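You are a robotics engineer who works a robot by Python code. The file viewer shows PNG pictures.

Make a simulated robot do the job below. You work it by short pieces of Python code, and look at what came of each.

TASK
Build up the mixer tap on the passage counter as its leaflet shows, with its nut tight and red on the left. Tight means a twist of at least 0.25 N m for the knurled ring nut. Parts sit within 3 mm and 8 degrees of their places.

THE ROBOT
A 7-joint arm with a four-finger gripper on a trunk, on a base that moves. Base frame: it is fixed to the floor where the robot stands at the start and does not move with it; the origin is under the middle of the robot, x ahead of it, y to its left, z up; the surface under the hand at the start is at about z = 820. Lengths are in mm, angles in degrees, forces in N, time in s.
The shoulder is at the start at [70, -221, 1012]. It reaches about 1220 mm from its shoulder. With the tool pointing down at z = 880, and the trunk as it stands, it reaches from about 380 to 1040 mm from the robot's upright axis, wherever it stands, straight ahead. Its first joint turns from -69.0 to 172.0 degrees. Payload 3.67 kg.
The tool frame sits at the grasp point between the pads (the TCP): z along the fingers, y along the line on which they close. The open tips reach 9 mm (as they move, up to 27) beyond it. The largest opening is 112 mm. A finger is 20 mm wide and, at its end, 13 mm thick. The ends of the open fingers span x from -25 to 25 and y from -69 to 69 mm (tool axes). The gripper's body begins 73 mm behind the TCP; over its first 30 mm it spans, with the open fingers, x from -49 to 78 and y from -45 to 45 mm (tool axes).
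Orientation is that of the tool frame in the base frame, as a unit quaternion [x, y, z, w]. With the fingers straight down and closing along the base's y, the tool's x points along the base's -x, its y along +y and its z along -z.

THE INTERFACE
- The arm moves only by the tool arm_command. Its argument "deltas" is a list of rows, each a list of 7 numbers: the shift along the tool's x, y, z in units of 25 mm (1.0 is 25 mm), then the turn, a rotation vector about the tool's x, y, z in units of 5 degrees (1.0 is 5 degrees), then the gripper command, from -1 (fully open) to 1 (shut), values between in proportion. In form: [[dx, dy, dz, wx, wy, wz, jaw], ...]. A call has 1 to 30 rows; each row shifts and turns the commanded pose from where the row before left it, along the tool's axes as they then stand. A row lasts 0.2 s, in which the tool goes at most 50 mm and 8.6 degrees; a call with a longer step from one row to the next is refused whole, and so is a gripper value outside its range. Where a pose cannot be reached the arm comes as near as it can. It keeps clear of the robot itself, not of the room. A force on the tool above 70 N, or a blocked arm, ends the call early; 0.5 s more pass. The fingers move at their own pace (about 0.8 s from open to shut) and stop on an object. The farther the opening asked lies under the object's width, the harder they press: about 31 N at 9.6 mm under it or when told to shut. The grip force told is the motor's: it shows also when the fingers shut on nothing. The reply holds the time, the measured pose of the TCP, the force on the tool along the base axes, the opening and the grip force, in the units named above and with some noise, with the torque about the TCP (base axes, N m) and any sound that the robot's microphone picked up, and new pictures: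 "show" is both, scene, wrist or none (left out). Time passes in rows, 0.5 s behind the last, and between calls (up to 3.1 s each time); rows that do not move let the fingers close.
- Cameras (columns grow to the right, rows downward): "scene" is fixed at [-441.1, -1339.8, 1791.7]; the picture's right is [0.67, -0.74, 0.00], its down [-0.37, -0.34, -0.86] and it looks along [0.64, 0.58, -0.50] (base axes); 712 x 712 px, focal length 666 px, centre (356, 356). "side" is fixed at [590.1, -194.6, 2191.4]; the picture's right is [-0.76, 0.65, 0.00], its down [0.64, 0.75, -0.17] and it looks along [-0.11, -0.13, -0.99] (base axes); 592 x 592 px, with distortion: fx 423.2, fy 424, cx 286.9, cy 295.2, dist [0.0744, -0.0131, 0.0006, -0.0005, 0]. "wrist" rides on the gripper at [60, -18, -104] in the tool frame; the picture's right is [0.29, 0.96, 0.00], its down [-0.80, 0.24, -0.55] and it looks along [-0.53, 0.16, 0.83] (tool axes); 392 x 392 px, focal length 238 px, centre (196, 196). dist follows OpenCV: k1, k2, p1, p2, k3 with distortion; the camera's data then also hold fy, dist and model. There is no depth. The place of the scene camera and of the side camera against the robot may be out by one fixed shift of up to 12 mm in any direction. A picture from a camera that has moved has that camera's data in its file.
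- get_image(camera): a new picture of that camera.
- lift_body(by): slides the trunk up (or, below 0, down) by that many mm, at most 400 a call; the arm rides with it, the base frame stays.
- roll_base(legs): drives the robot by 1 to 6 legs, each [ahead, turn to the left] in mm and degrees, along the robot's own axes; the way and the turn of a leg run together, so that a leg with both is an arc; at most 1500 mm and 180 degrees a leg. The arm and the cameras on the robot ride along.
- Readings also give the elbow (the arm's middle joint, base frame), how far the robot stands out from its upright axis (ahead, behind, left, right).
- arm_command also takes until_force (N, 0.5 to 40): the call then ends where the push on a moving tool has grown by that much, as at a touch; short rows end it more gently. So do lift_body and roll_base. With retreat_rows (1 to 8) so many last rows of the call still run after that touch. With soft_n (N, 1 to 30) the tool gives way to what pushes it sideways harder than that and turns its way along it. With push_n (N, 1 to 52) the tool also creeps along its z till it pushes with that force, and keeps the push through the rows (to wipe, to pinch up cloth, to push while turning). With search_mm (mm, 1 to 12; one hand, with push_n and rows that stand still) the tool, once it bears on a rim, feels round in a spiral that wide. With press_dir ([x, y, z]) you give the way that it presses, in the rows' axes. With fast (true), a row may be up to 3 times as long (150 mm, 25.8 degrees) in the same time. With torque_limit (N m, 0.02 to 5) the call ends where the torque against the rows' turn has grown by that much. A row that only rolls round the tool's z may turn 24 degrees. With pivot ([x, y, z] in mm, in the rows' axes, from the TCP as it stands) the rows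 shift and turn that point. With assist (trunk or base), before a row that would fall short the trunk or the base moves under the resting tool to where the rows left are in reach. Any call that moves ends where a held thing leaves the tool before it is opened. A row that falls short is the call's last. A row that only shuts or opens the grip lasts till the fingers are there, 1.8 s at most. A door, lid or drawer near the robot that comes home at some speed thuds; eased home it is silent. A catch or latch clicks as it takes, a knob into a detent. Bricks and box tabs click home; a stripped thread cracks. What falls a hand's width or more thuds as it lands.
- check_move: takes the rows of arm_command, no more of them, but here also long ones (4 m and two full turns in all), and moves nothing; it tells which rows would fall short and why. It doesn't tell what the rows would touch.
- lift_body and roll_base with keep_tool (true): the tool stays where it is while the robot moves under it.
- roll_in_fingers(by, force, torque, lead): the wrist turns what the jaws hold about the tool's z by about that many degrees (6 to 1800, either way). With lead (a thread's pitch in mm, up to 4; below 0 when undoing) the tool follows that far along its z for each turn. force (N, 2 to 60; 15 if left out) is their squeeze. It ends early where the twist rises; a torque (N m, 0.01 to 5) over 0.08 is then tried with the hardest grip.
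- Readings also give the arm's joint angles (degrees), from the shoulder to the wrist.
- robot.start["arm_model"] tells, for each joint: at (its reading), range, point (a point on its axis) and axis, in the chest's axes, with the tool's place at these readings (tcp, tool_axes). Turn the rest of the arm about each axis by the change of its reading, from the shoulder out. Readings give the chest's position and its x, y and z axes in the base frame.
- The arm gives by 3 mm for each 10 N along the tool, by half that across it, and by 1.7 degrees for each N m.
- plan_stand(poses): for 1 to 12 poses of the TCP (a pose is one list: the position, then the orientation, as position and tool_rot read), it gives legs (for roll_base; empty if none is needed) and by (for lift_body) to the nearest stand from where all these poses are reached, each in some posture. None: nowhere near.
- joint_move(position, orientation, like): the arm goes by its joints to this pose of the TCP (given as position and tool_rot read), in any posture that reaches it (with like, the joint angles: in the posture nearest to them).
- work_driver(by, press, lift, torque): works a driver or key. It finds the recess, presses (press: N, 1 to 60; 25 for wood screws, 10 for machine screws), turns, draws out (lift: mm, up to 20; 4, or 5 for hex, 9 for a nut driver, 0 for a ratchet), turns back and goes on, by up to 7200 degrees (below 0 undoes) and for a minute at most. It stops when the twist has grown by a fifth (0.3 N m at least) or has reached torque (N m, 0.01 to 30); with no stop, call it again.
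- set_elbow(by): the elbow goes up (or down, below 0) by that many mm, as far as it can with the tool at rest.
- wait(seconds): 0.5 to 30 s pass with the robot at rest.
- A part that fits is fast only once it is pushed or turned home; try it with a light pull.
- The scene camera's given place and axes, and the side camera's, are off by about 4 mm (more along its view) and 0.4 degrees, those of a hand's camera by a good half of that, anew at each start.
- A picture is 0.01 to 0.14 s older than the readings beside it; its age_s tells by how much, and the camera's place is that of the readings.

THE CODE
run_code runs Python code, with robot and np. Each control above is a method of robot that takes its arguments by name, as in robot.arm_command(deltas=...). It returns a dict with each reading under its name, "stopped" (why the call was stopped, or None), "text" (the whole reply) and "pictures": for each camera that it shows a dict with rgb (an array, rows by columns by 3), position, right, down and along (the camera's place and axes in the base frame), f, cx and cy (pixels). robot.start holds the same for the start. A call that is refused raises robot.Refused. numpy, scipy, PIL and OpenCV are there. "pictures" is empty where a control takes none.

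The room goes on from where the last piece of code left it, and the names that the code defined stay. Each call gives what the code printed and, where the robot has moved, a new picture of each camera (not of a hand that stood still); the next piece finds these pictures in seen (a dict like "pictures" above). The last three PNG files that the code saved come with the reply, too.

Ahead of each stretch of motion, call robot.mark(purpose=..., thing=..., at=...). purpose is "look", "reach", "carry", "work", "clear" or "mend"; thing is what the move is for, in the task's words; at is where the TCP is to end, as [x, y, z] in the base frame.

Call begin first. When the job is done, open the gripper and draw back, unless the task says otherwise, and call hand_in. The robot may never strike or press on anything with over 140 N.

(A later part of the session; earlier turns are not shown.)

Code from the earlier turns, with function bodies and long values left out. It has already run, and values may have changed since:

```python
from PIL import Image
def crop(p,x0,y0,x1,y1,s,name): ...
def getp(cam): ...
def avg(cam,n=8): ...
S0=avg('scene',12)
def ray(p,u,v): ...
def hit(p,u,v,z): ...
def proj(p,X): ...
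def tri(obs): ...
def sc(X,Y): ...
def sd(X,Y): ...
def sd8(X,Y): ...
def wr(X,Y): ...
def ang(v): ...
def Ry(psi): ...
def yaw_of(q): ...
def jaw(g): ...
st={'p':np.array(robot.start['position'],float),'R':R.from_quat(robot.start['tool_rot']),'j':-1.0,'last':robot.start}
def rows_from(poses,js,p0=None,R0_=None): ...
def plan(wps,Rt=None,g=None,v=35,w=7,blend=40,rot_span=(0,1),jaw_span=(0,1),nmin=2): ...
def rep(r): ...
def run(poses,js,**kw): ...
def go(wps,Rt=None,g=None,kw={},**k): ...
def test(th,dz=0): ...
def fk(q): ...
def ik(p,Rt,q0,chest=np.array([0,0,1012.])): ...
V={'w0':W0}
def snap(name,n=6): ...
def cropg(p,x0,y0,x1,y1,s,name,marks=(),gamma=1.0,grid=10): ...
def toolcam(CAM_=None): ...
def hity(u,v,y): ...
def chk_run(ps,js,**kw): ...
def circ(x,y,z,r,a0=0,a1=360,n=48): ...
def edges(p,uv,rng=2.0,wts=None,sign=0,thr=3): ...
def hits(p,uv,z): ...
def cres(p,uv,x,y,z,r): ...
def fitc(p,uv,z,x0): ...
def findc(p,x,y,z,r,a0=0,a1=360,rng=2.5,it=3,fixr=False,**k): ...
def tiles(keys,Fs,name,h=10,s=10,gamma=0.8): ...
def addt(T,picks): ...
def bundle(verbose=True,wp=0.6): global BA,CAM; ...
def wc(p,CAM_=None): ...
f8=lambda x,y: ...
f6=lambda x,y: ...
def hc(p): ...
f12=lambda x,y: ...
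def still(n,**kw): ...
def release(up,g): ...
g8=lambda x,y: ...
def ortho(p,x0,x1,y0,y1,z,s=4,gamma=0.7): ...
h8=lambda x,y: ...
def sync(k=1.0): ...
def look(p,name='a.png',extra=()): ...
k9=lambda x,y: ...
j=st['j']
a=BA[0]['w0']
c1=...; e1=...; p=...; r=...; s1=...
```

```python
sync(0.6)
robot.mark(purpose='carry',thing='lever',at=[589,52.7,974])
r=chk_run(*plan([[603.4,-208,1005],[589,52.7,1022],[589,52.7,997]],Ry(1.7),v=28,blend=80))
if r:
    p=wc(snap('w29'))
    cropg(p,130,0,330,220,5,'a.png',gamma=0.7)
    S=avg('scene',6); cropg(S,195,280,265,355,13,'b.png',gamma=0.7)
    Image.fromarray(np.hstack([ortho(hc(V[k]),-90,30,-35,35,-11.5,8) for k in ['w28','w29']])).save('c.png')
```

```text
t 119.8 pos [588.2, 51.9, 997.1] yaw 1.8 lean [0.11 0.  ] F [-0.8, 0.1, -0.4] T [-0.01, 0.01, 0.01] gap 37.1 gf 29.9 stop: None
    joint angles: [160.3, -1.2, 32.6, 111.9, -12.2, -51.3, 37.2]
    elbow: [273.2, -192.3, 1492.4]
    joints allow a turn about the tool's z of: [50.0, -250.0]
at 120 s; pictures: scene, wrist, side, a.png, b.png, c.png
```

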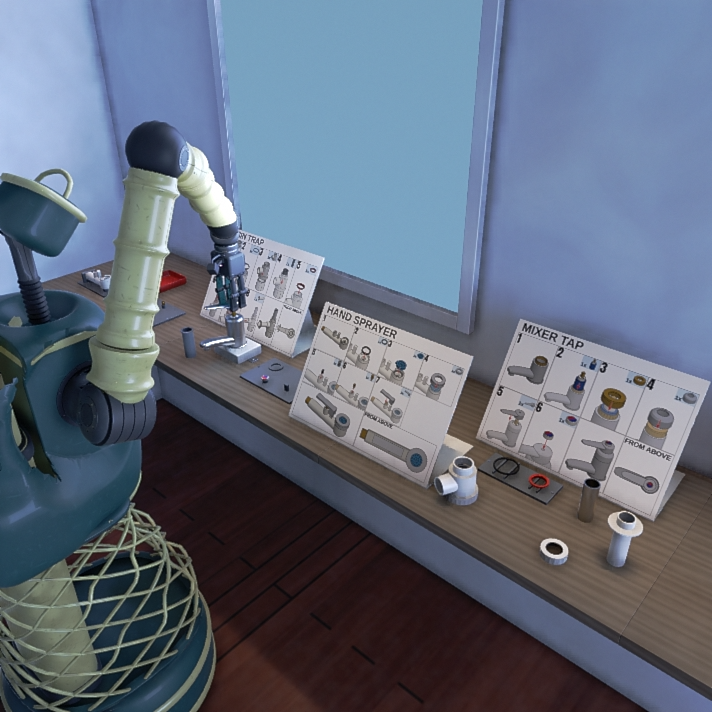

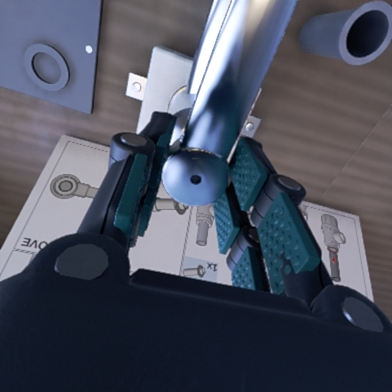

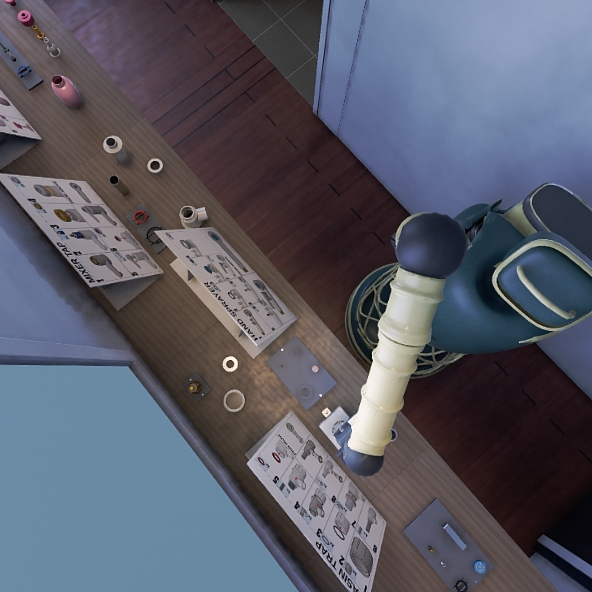

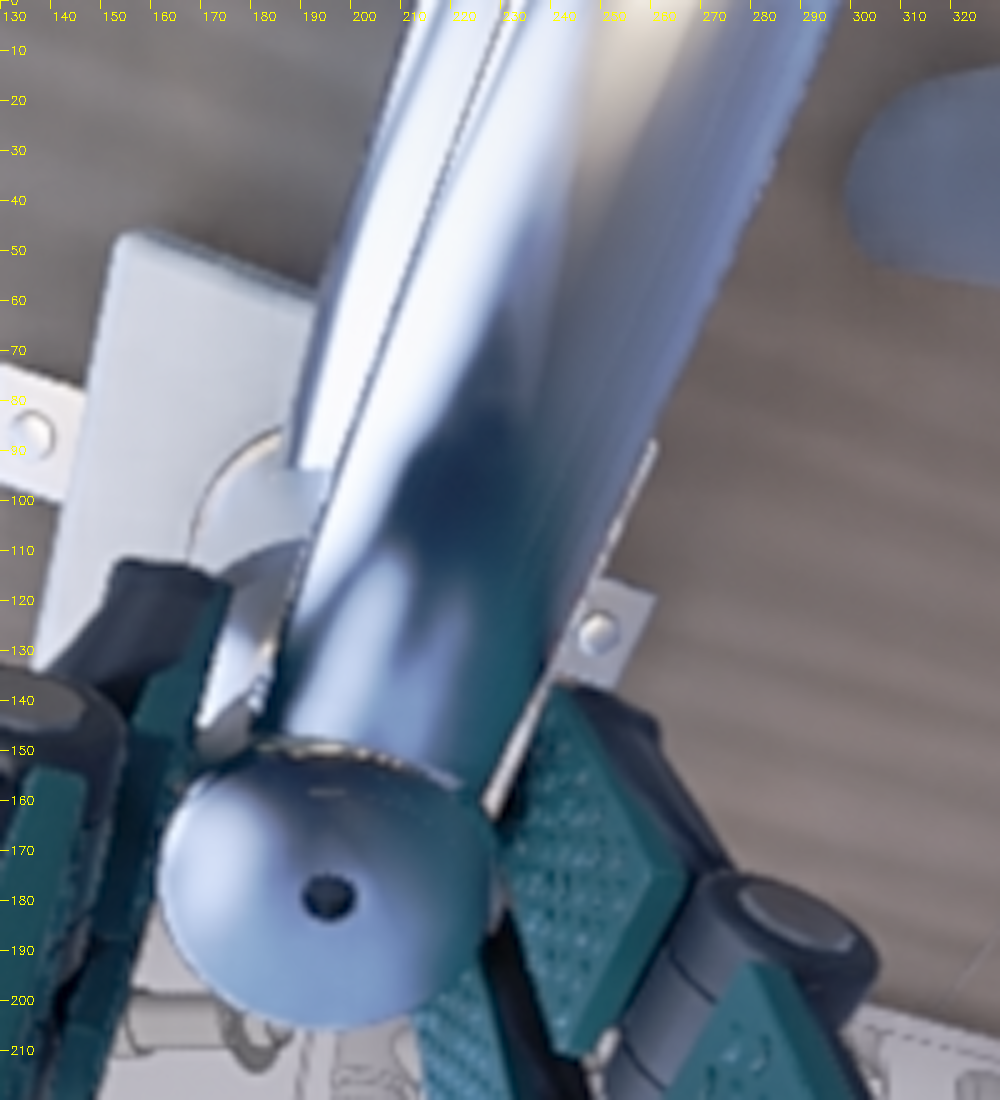

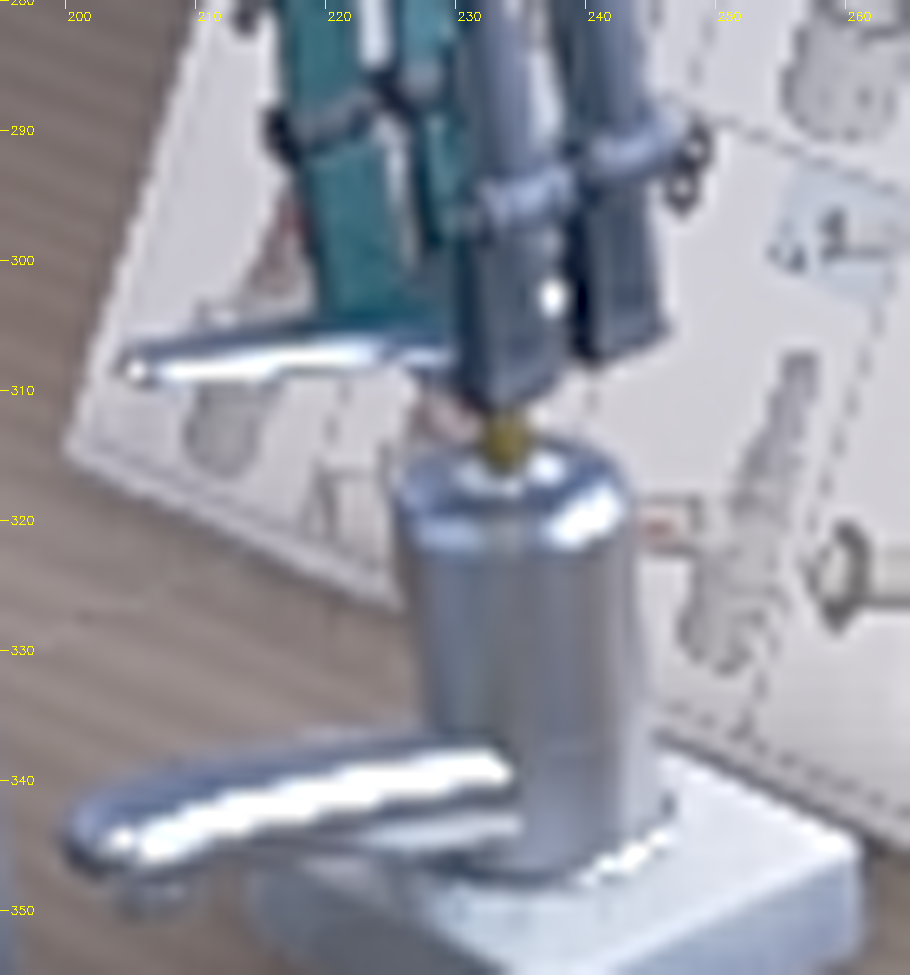

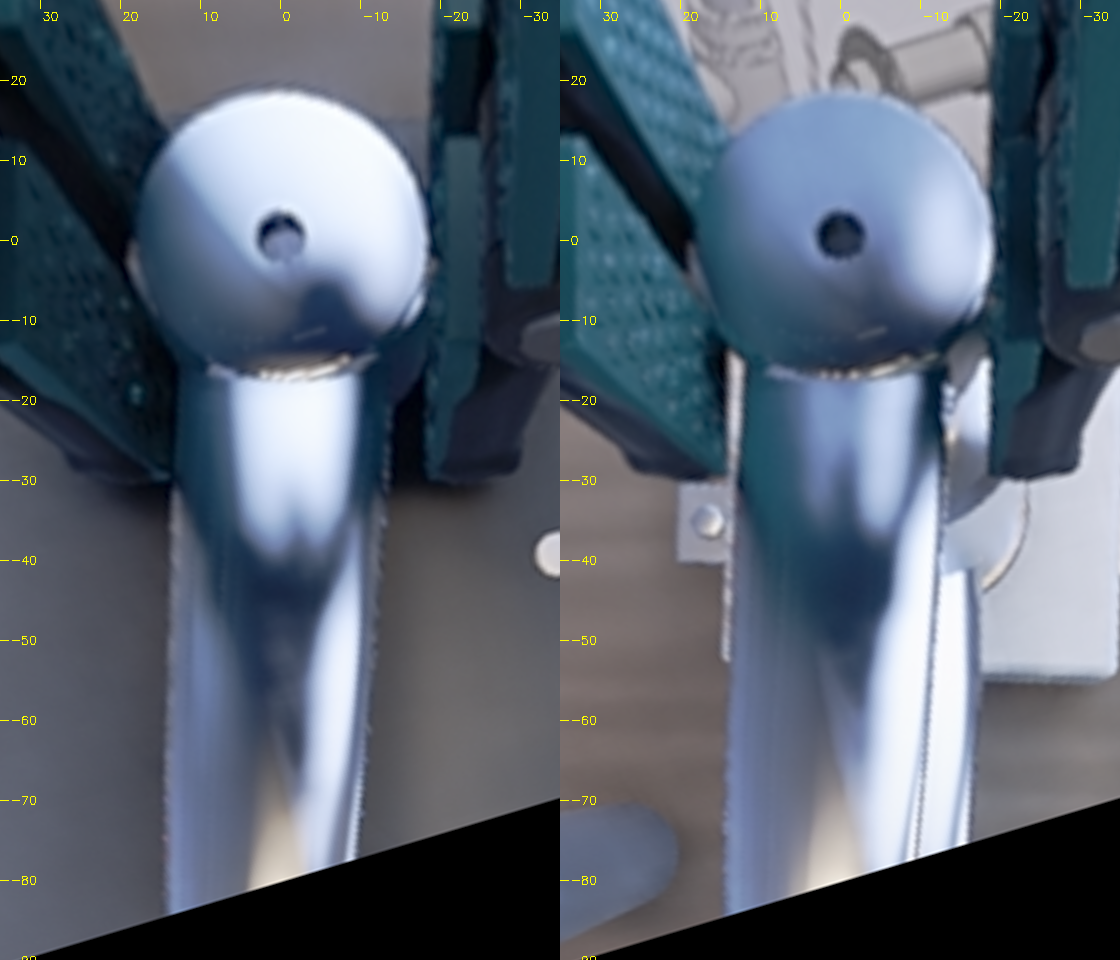

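```python
s2=hits(p,[(130+32/5,436/5),(130+599/5,632/5)],823.5); print(s2,s2.mean(0),ang(s2[1]-s2[0]))
print('w5 screw',hits(BA[0]['w5'],f6(175,400),823.5))
print(findc(p,589,52.5,931.5,25.8,a0=205,a1=240,fixr=True)[1:])
sync(0.9)
ps=[(np.r_[588.8,52.5,z],Ry(1.2)) for z in np.arange(995,968,-2.0)]
r=run(ps,[st['j']]*len(ps),until_force=5)
p=wc(snap('w30'))
S=avg('scene',6); cropg(S,195,280,265,355,13,'b.png',gamma=0.7)
Image.fromarray(np.hstack([ortho(hc(V[k]),-90,30,-35,35,-11.5,8) for k in ['w29','w30']])).save('c.png')
```

```text
[[589.3961885  -15.64329187 823.5       ]
 [588.91833052 117.76305792 823.5       ]] [589.15725951  51.05988303 823.5       ] 90.2052310735604
w5 screw [[588.69207781 -14.41651467 823.5       ]]
(array([589.02,  51.3 ,  25.8 ]), np.float64(0.21))
t 121.7 pos [587.8, 53.8, 987.9] yaw 1.3 lean [ 0.   -0.11] F [-1.2, -1.5, 0.2] T [-0.01, -0.02, -0.02] gap 37.1 gf 29.4 stop: stopped in row 7: the force on the tool changed by as much as was asked; the commanded pose now lies on the row's line, as far along as the tool got
    joint angles: [159.8, -1.7, 32.2, 112.2, -12.0, -50.2, 37.5]
    elbow: [279.2, -185.6, 1487.5]
    joints allow a turn about the tool's z of: [50.0, -260.0]
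    stopped in row 7: the force on the tool changed by as much as was asked; the commanded pose now lies on the row's line, as far along as the tool got
at 122 s; pictures: scene, wrist, side, b.png, c.png
```

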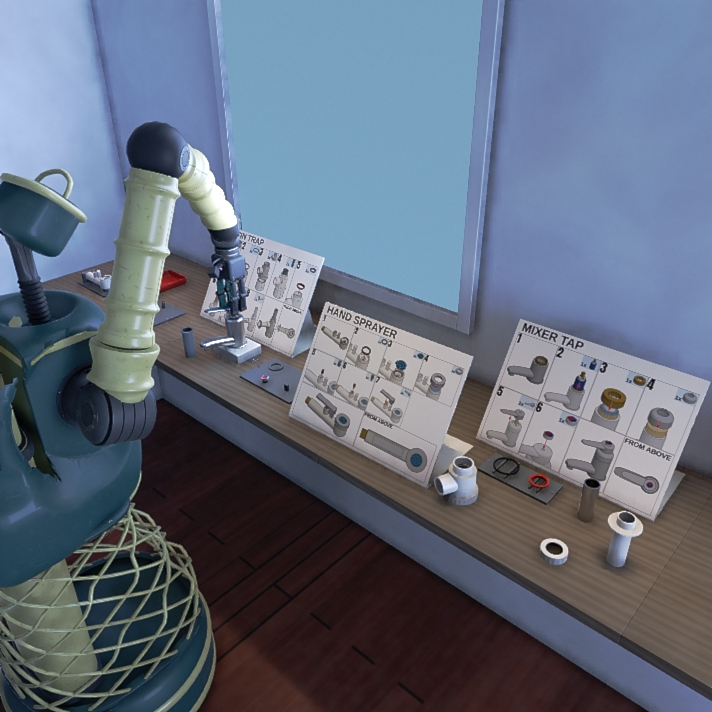

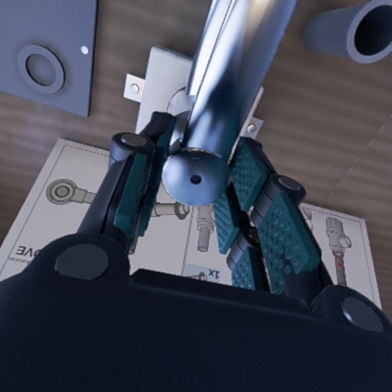

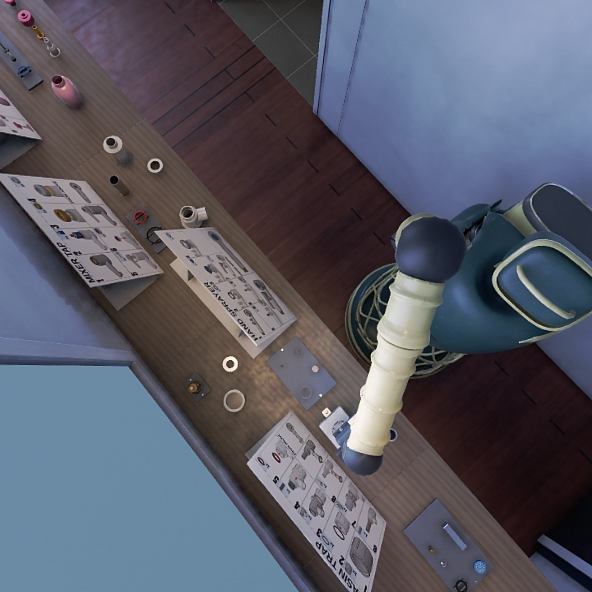

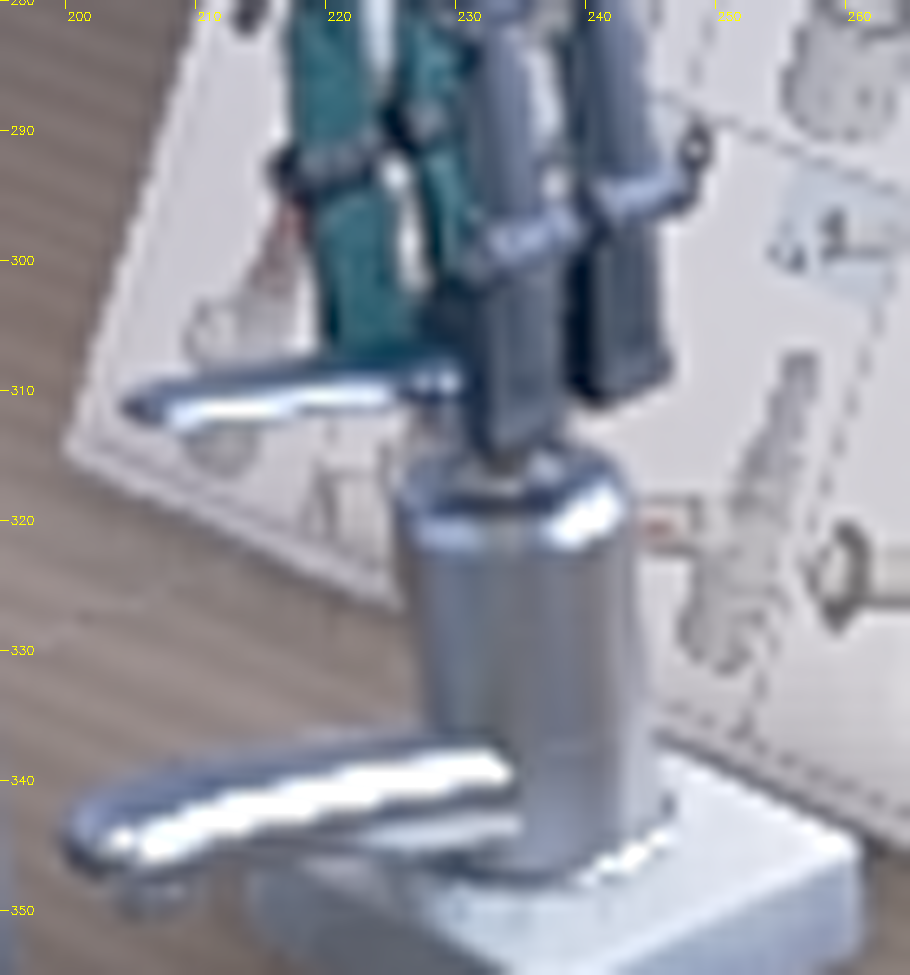

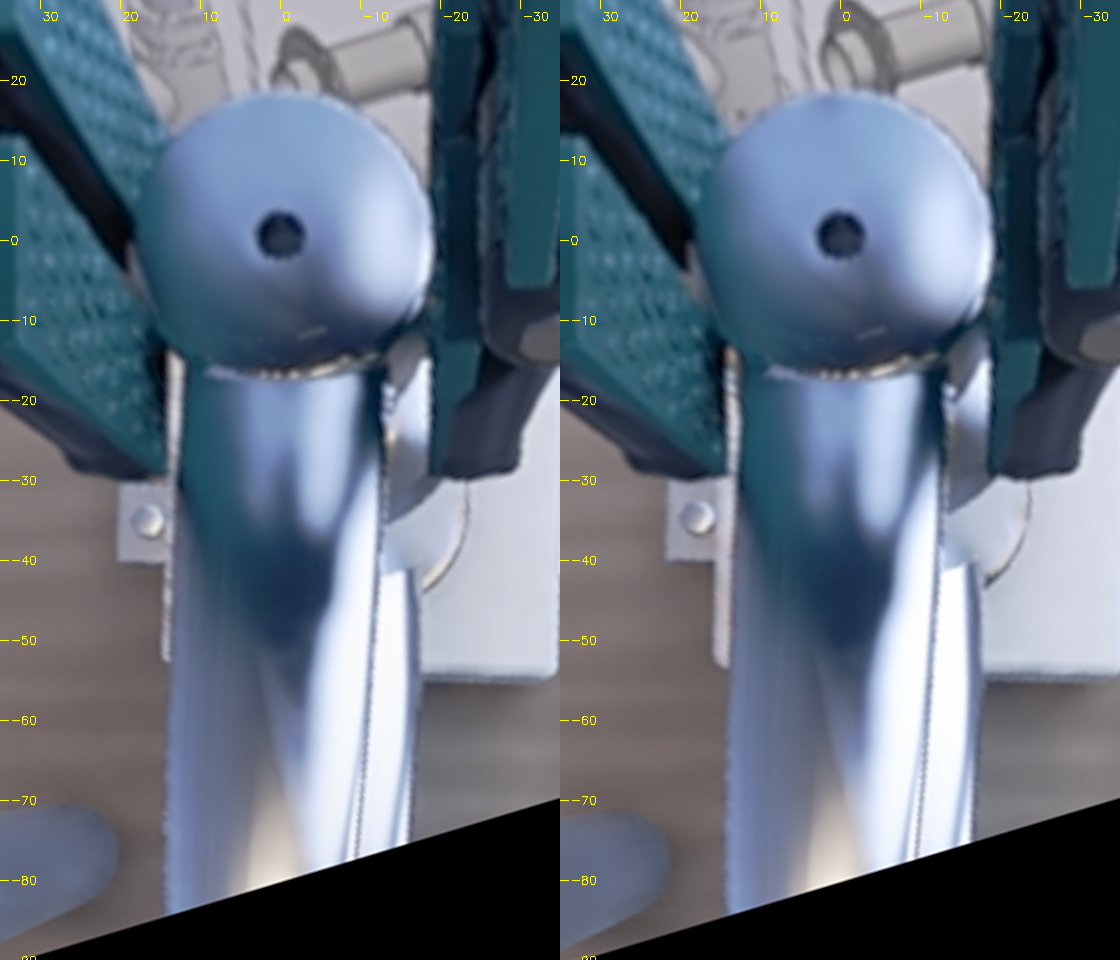

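```python
ims=[]
for k in ['w29','w30']:
    p=wc(V[k]); cs=[]; es=[]
    for y in (-15,118.5):
        e_,c_,s_=findc(p,589,y,823.5,4.3,rng=1.8); cs.append(c_); es.append(e_)
    m=np.mean(cs,0); e_,c_,s_=findc(p,589,52,931.5,25.8,a0=203,a1=238,fixr=True)
    print(k,cs,'axis-tcp',(m[:2]-p['tcp'][:2]).round(2),'cap edge',(c_[:2]-p['tcp'][:2]).round(2))
    ims.append(cropg(p,120,70,270,150,8,None,es+[e_],gamma=0.8))
Image.fromarray(np.vstack(ims)).save('a.png')
for k in ['w7','w8','w17','w18','w19','w24']:
    p=wc(V[k]); y=118.5 if yaw_of(p['q'])<0 else -15
    e_,c_,s_=findc(p,589,y,823.5,4.3,rng=2.5); print(k,c_,s_,(c_[:2]-p['tcp'][:2]).round(2))
```

```text
w29 [array([590.26, -16.26,   4.83]), array([590.17, 118.23,   4.6 ])] axis-tcp [ 2.01 -0.91] cap edge [ 0.87 -0.65]
w30 [array([588.99, -15.03,   4.77]), array([588.78, 120.09,   4.76])] axis-tcp [ 1.09 -1.27] cap edge [-0.06 -0.46]
w7 [589.01 118.91   4.47] 0.47 [ 0.81 67.51]
w8 [589.07 118.89   4.51] 0.48 [ 0.87 67.39]
w17 [588.33 -13.89   4.99] 0.12 [ 3.000e-02 -6.669e+01]
w18 [589.3  119.88   5.01] 0.49 [ 0.   66.58]
w19 [587.9  -14.55   4.48] 0.39 [ -0.9  -66.85]
w24 [590.25 -13.33   4.5 ] 0.4 [  0.75 -66.83]
at 122 s; pictures: a.png
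```

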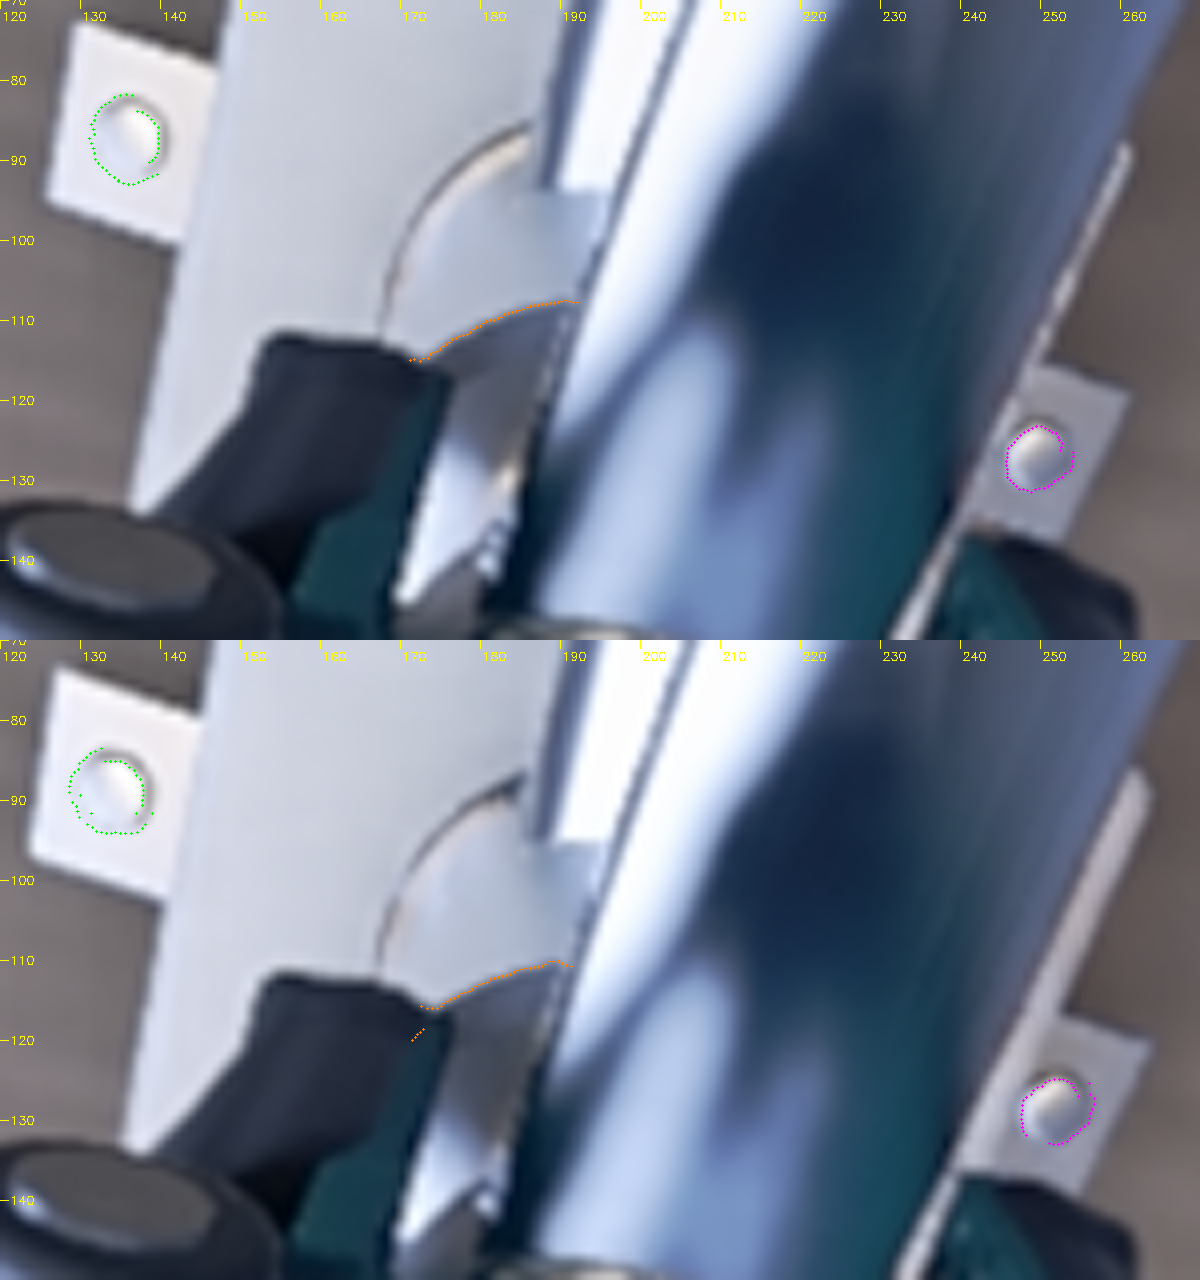

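```python
sync()
robot.mark(purpose='work',thing='lever',at=[588,53,974])
q=st['p'][:2]+[0.2,-0.75]
ps=[(np.r_[q,z],Ry(1.2)) for z in np.r_[987.8,np.arange(986.5,968,-1.8)]]
r=run(ps,[st['j']]*len(ps),until_force=10)
p=wc(snap('w31'))
S=avg('scene',6); cropg(S,195,280,265,355,13,'b.png',gamma=0.7)
Image.fromarray(np.hstack([ortho(hc(V[k]),-90,30,-35,35,-11.5,8) for k in ['w30','w31']])).save('c.png')
```

```text
t 123.4 pos [587.6, 52.6, 987.3] yaw 1.3 lean [-0.11 -0.12] F [-3.3, -0.6, 0.4] T [-0.06, 0.07, -0.02] gap 37.1 gf 29.9 stop: stopped in row 6: the force on the tool changed by as much as was asked; the commanded pose now lies on the row's line, as far along as the tool got
    joint angles: [159.8, -1.8, 32.2, 112.3, -12.0, -50.2, 37.5]
    elbow: [280.9, -186.9, 1488.5]
    joints allow a turn about the tool's z of: [50.0, -260.0]
    stopped in row 6: the force on the tool changed by as much as was asked; the commanded pose now lies on the row's line, as far along as the tool got
at 123 s; pictures: scene, wrist, side, b.png, c.png
```

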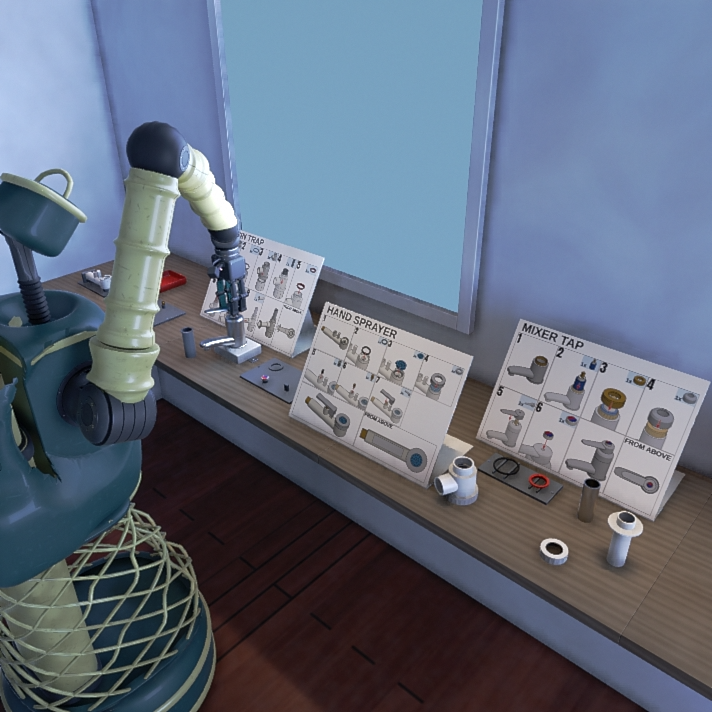

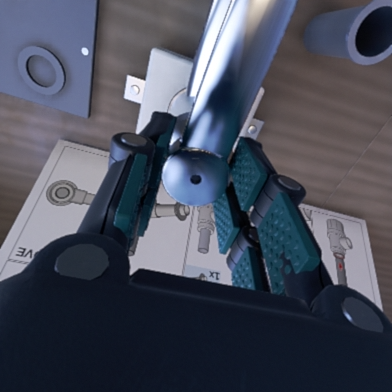

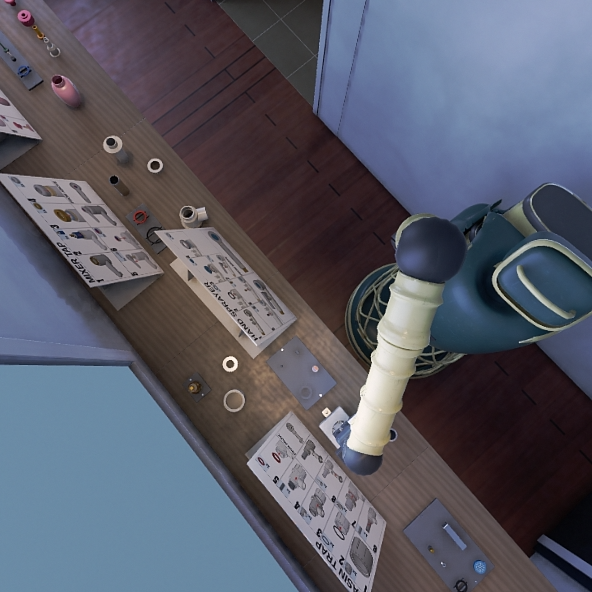

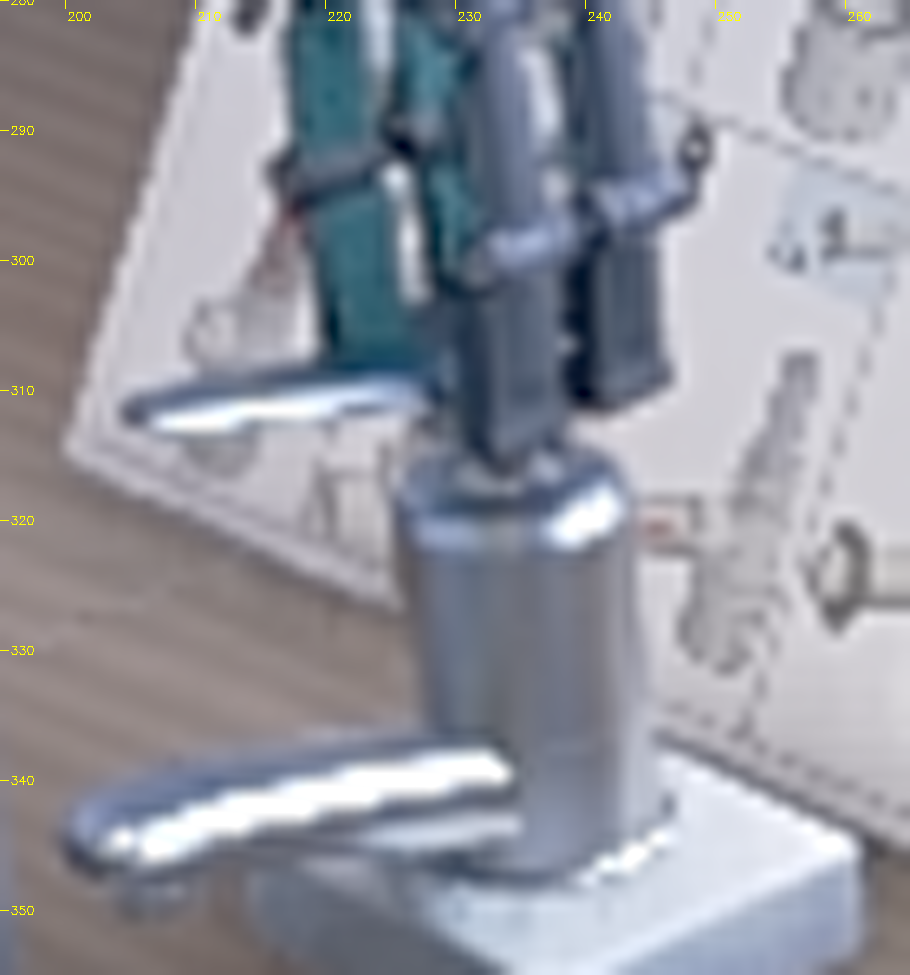

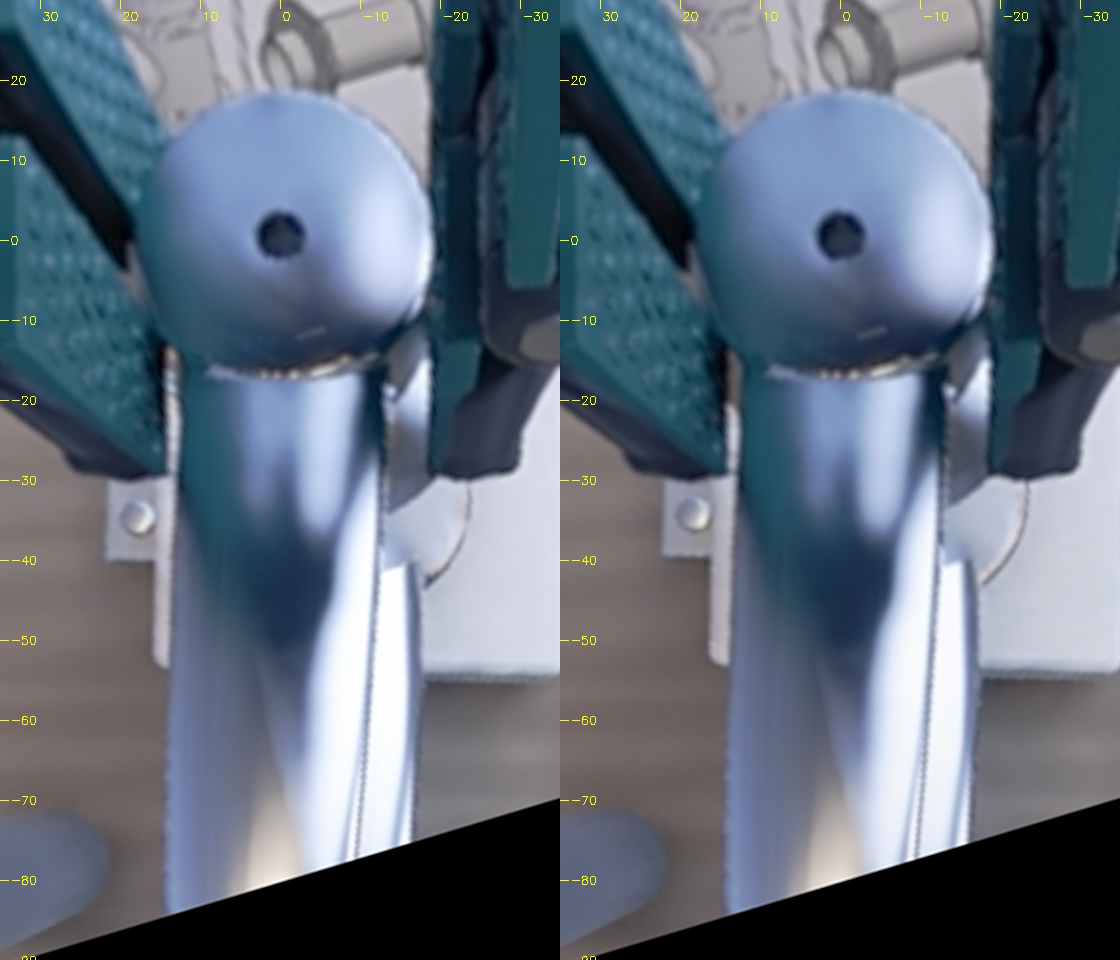

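```python
Image.fromarray(np.hstack([ortho(wc(V[k]),575,603,39,67,956,14,gamma=0.8) for k in ['w8','w17','w18','w25']])).save('a.png')
for k,pts_ in [('w25',[(368,762),(503,728),(540,820),(413,858)]),('w18',[(440,657),(538,715),(460,805),(357,745)])]:
    sq=hits(wc(V[k]),[(140+x/8,100+y/8) for x,y in pts_],956); print(k,sq.mean(0).round(1),V[k]['tcp'],[round(((ang(sq[i]-sq[i-1])+45)%90)-45,1) for i in range(4)],[round(np.linalg.norm(sq[i]-sq[i-1]),1) for i in range(4)])
p=wc(V['w19']); d=hits(p,[(140+363/8,100+703/8),(140+551/8,100+567/8)],937.5); print(d,ang(d[0]-d[1]))
# blade heading from two views taken from opposite sides while it lay on the mat
Image.fromarray(np.hstack([ortho(q,495,630,-240,-185,z,7) for q,z in [(BA[0]['w0'],852),(BA[0]['w5'],852),(wc(V['w26']),852),(wc(V['w28']),852)]])).save('b.png')
```

```text
w25 [588.8  52.8 956. ] [589.4  53.4 946.5] [2.0, -1.3, 1.4, 2.3] [np.float64(7.5), np.float64(8.3), np.float64(7.0), np.float64(8.2)]
w18 [588.8  53.8 956. ] [589.3  53.3 953.4] [-3.0, 1.9, 0.9, 1.0] [np.float64(8.3), np.float64(7.4), np.float64(8.3), np.float64(8.0)]
[[587.55336811  61.35531016 937.5       ]
 [587.77431678  44.26228838 937.5       ]] 90.74057831070779
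Traceback (most recent call last):
  File "code48", line 7, in <module>
    Image.fromarray(np.hstack([ortho(q,495,630,-240,-185,z,7) for q,z in [(BA[0]['w0'],852),(BA[0]['w5'],852),(wc(V['w26']),852),(wc(V['w28']),852)]])).save('b.png')
                               ~~~~~^^^^^^^^^^^^^^^^^^^^^^^^^
  File "code28", line 5, in ortho
    im=cv2.remap(p['rgbf'],uv[...,0],uv[...,1],cv2.INTER_CUBIC)
                 ~^^^^^^^^
KeyError: 'rgbf'
at 123 s; pictures: a.png
```

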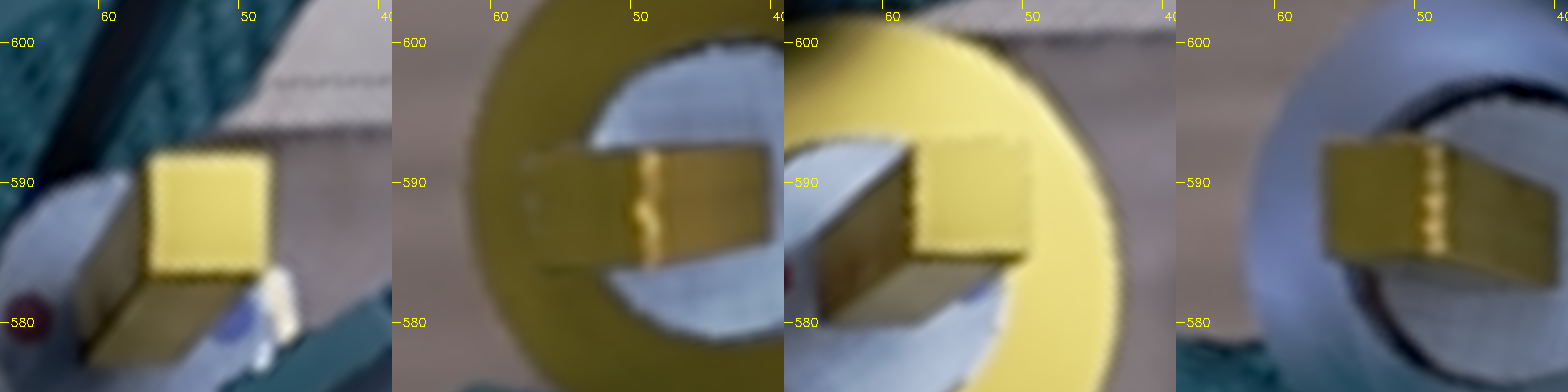

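```python
j=st['j']
rows=[[0.4/25,0,0,0,0,-0.5/5,j]]+[[0,0,0,0,0,0,j]]*8
r=robot.arm_command(deltas=rows,push_n=20); rep(r); sync()
p=wc(snap('w32'))
S=avg('scene',6); cropg(S,195,280,265,355,13,'b.png',gamma=0.7)
Image.fromarray(np.hstack([ortho(hc(V[k]),-90,30,-35,35,-11.5,8) for k in ['w31','w32']])).save('c.png')
```

```text
t 125.4 pos [589.2, 54.2, 975.1] yaw 1.3 lean [0.46 0.23] F [-1.4, -0.3, 19.2] T [0.01, -0.04, -0.03] gap 37.1 gf 29.4 stop: None
    mean force: [-1.27, -0.52, 14.14]
    joint angles: [159.2, -2.3, 31.8, 113.0, -12.1, -48.3, 37.5]
    elbow: [281.3, -183.2, 1485.1]
    joints allow a turn about the tool's z of: [60.0, -250.0]
    heard: snap
at 125 s; pictures: scene, wrist, side, b.png, c.png
```

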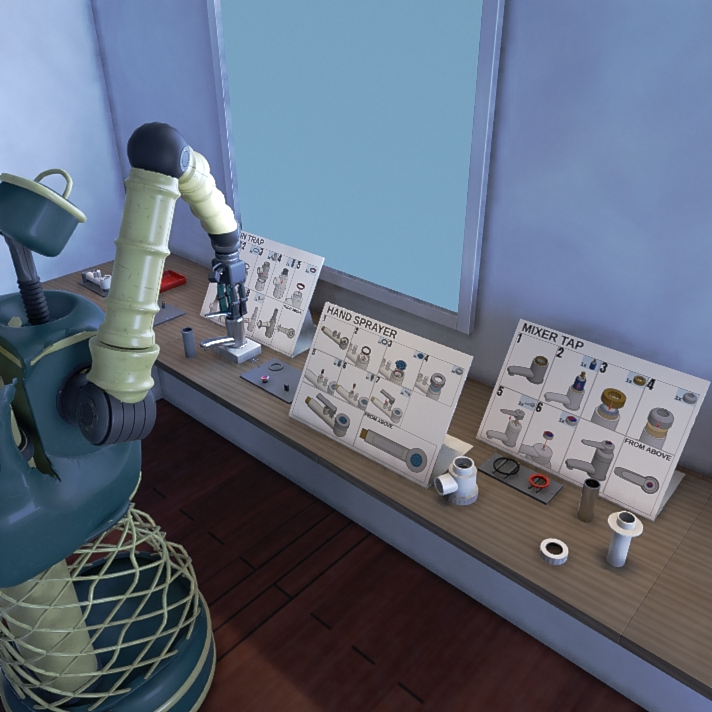

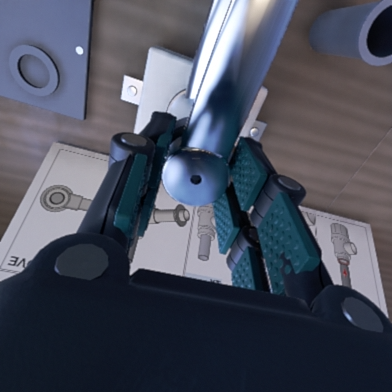

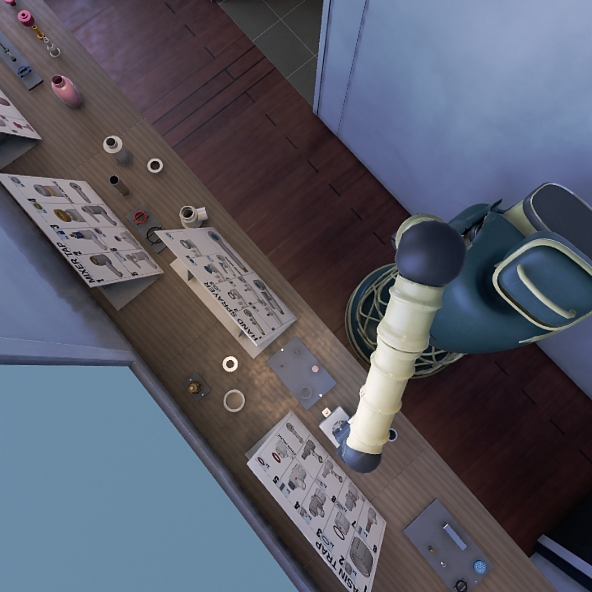

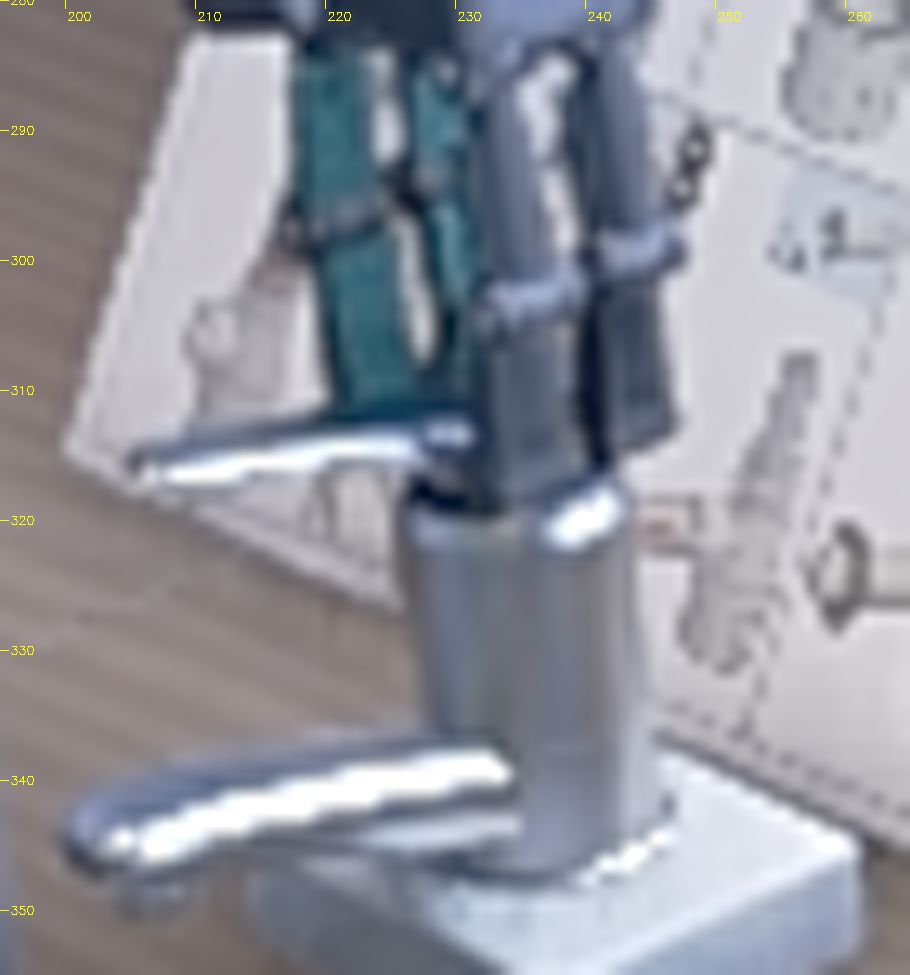

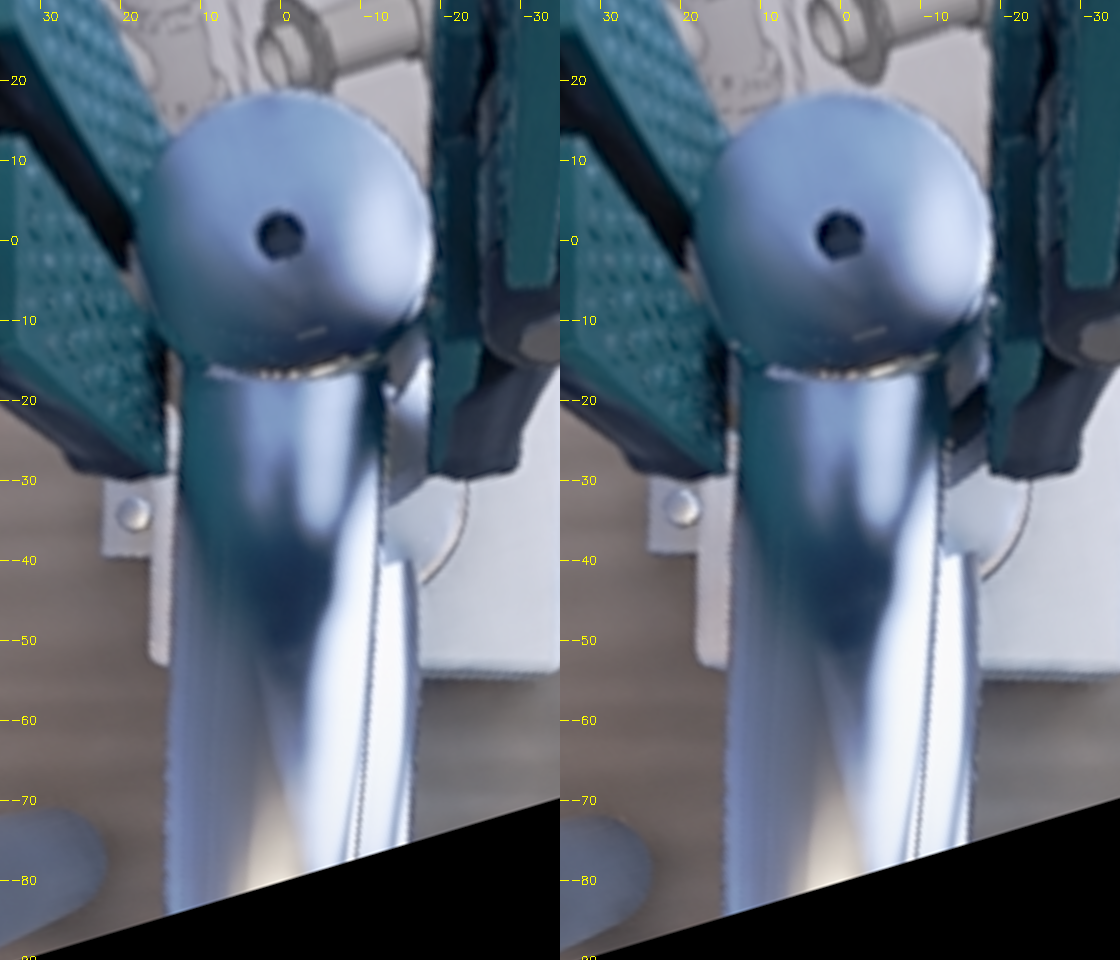

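```python
j=st['j']
r=robot.arm_command(deltas=[[0,0,-4.5/25,0,0,0,j],[0,0,-4.3/25,0,0,0,j]]+[[0,0,0,0,0,0,j]]*3); rep(r); sync()
def plugdir(p,x,y,z):
    s=10; im=ortho(p,x-12,x+12,y-12,y+12,z,s,gamma=1).astype(float)
    n=im.shape[0]; X=x+12-np.arange(n)[:,None]/s+0*im[...,0]; Y=y+12-np.arange(im.shape[1])[None,:]/s+0*im[...,0]
    ok=np.hypot(X-x,Y-y)<9.8
    rd=(im[...,0]>1.6*im[...,1])&(im[...,0]>1.3*im[...,2])&ok; bl=(im[...,2]>1.9*im[...,1])&(im[...,2]>1.9*im[...,0])&ok
    a=np.array([X[rd].mean(),Y[rd].mean()]); b=np.array([X[bl].mean(),Y[bl].mean()])
    return ((a+b)/2).round(2),round(ang(a-b)%360,1),int(rd.sum()),int(bl.sum())
for k in ['w1','w2','w3','w5','w7','w26']:
    print(k,plugdir(wc(V[k]),529.1,-137.6,841))
Image.fromarray(np.hstack([cropg(V['w3'],280,72,330,122,10,None,gamma=0.6),cropg(V['w26'],312,48,362,98,10,None,gamma=0.6),cropg(V['w7'],2,161,52,211,10,None,gamma=0.6)])).save('a.png')
S=avg('scene',10); cropg(S,250,365,280,392,30,'b.png',gamma=0.8)
```

```text
t 126.5 pos [589.4, 54.2, 975.0] yaw 1.3 lean [-0.    0.23] F [-0.6, 0.1, -2.8] T [0.04, -0.04, -0.02] gap 37.1 gf 29.4 stop: None
    mean force: [-0.5, 0.6, -2.76]
    joint angles: [159.2, -2.3, 31.8, 113.0, -12.0, -48.6, 37.4]
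    elbow: [283.3, -180.5, 1488.0]
    joints allow a turn about the tool's z of: [50.0, -250.0]
w1 (array([ 529.84, -138.47]), 191.5, 6871, 5812)
w2 (array([ 529.23, -136.72]), 191.3, 7404, 6849)
w3 (array([ 528.48, -137.52]), 189.9, 8041, 7821)
w5 (array([ 529.28, -137.61]), 189.3, 6837, 5915)
w7 (array([ 529.08, -137.34]), 192.2, 7223, 5946)
w26 (array([ 529.39, -136.37]), 189.3, 8437, 7603)
at 127 s; pictures: scene, wrist, side, a.png, b.png
```

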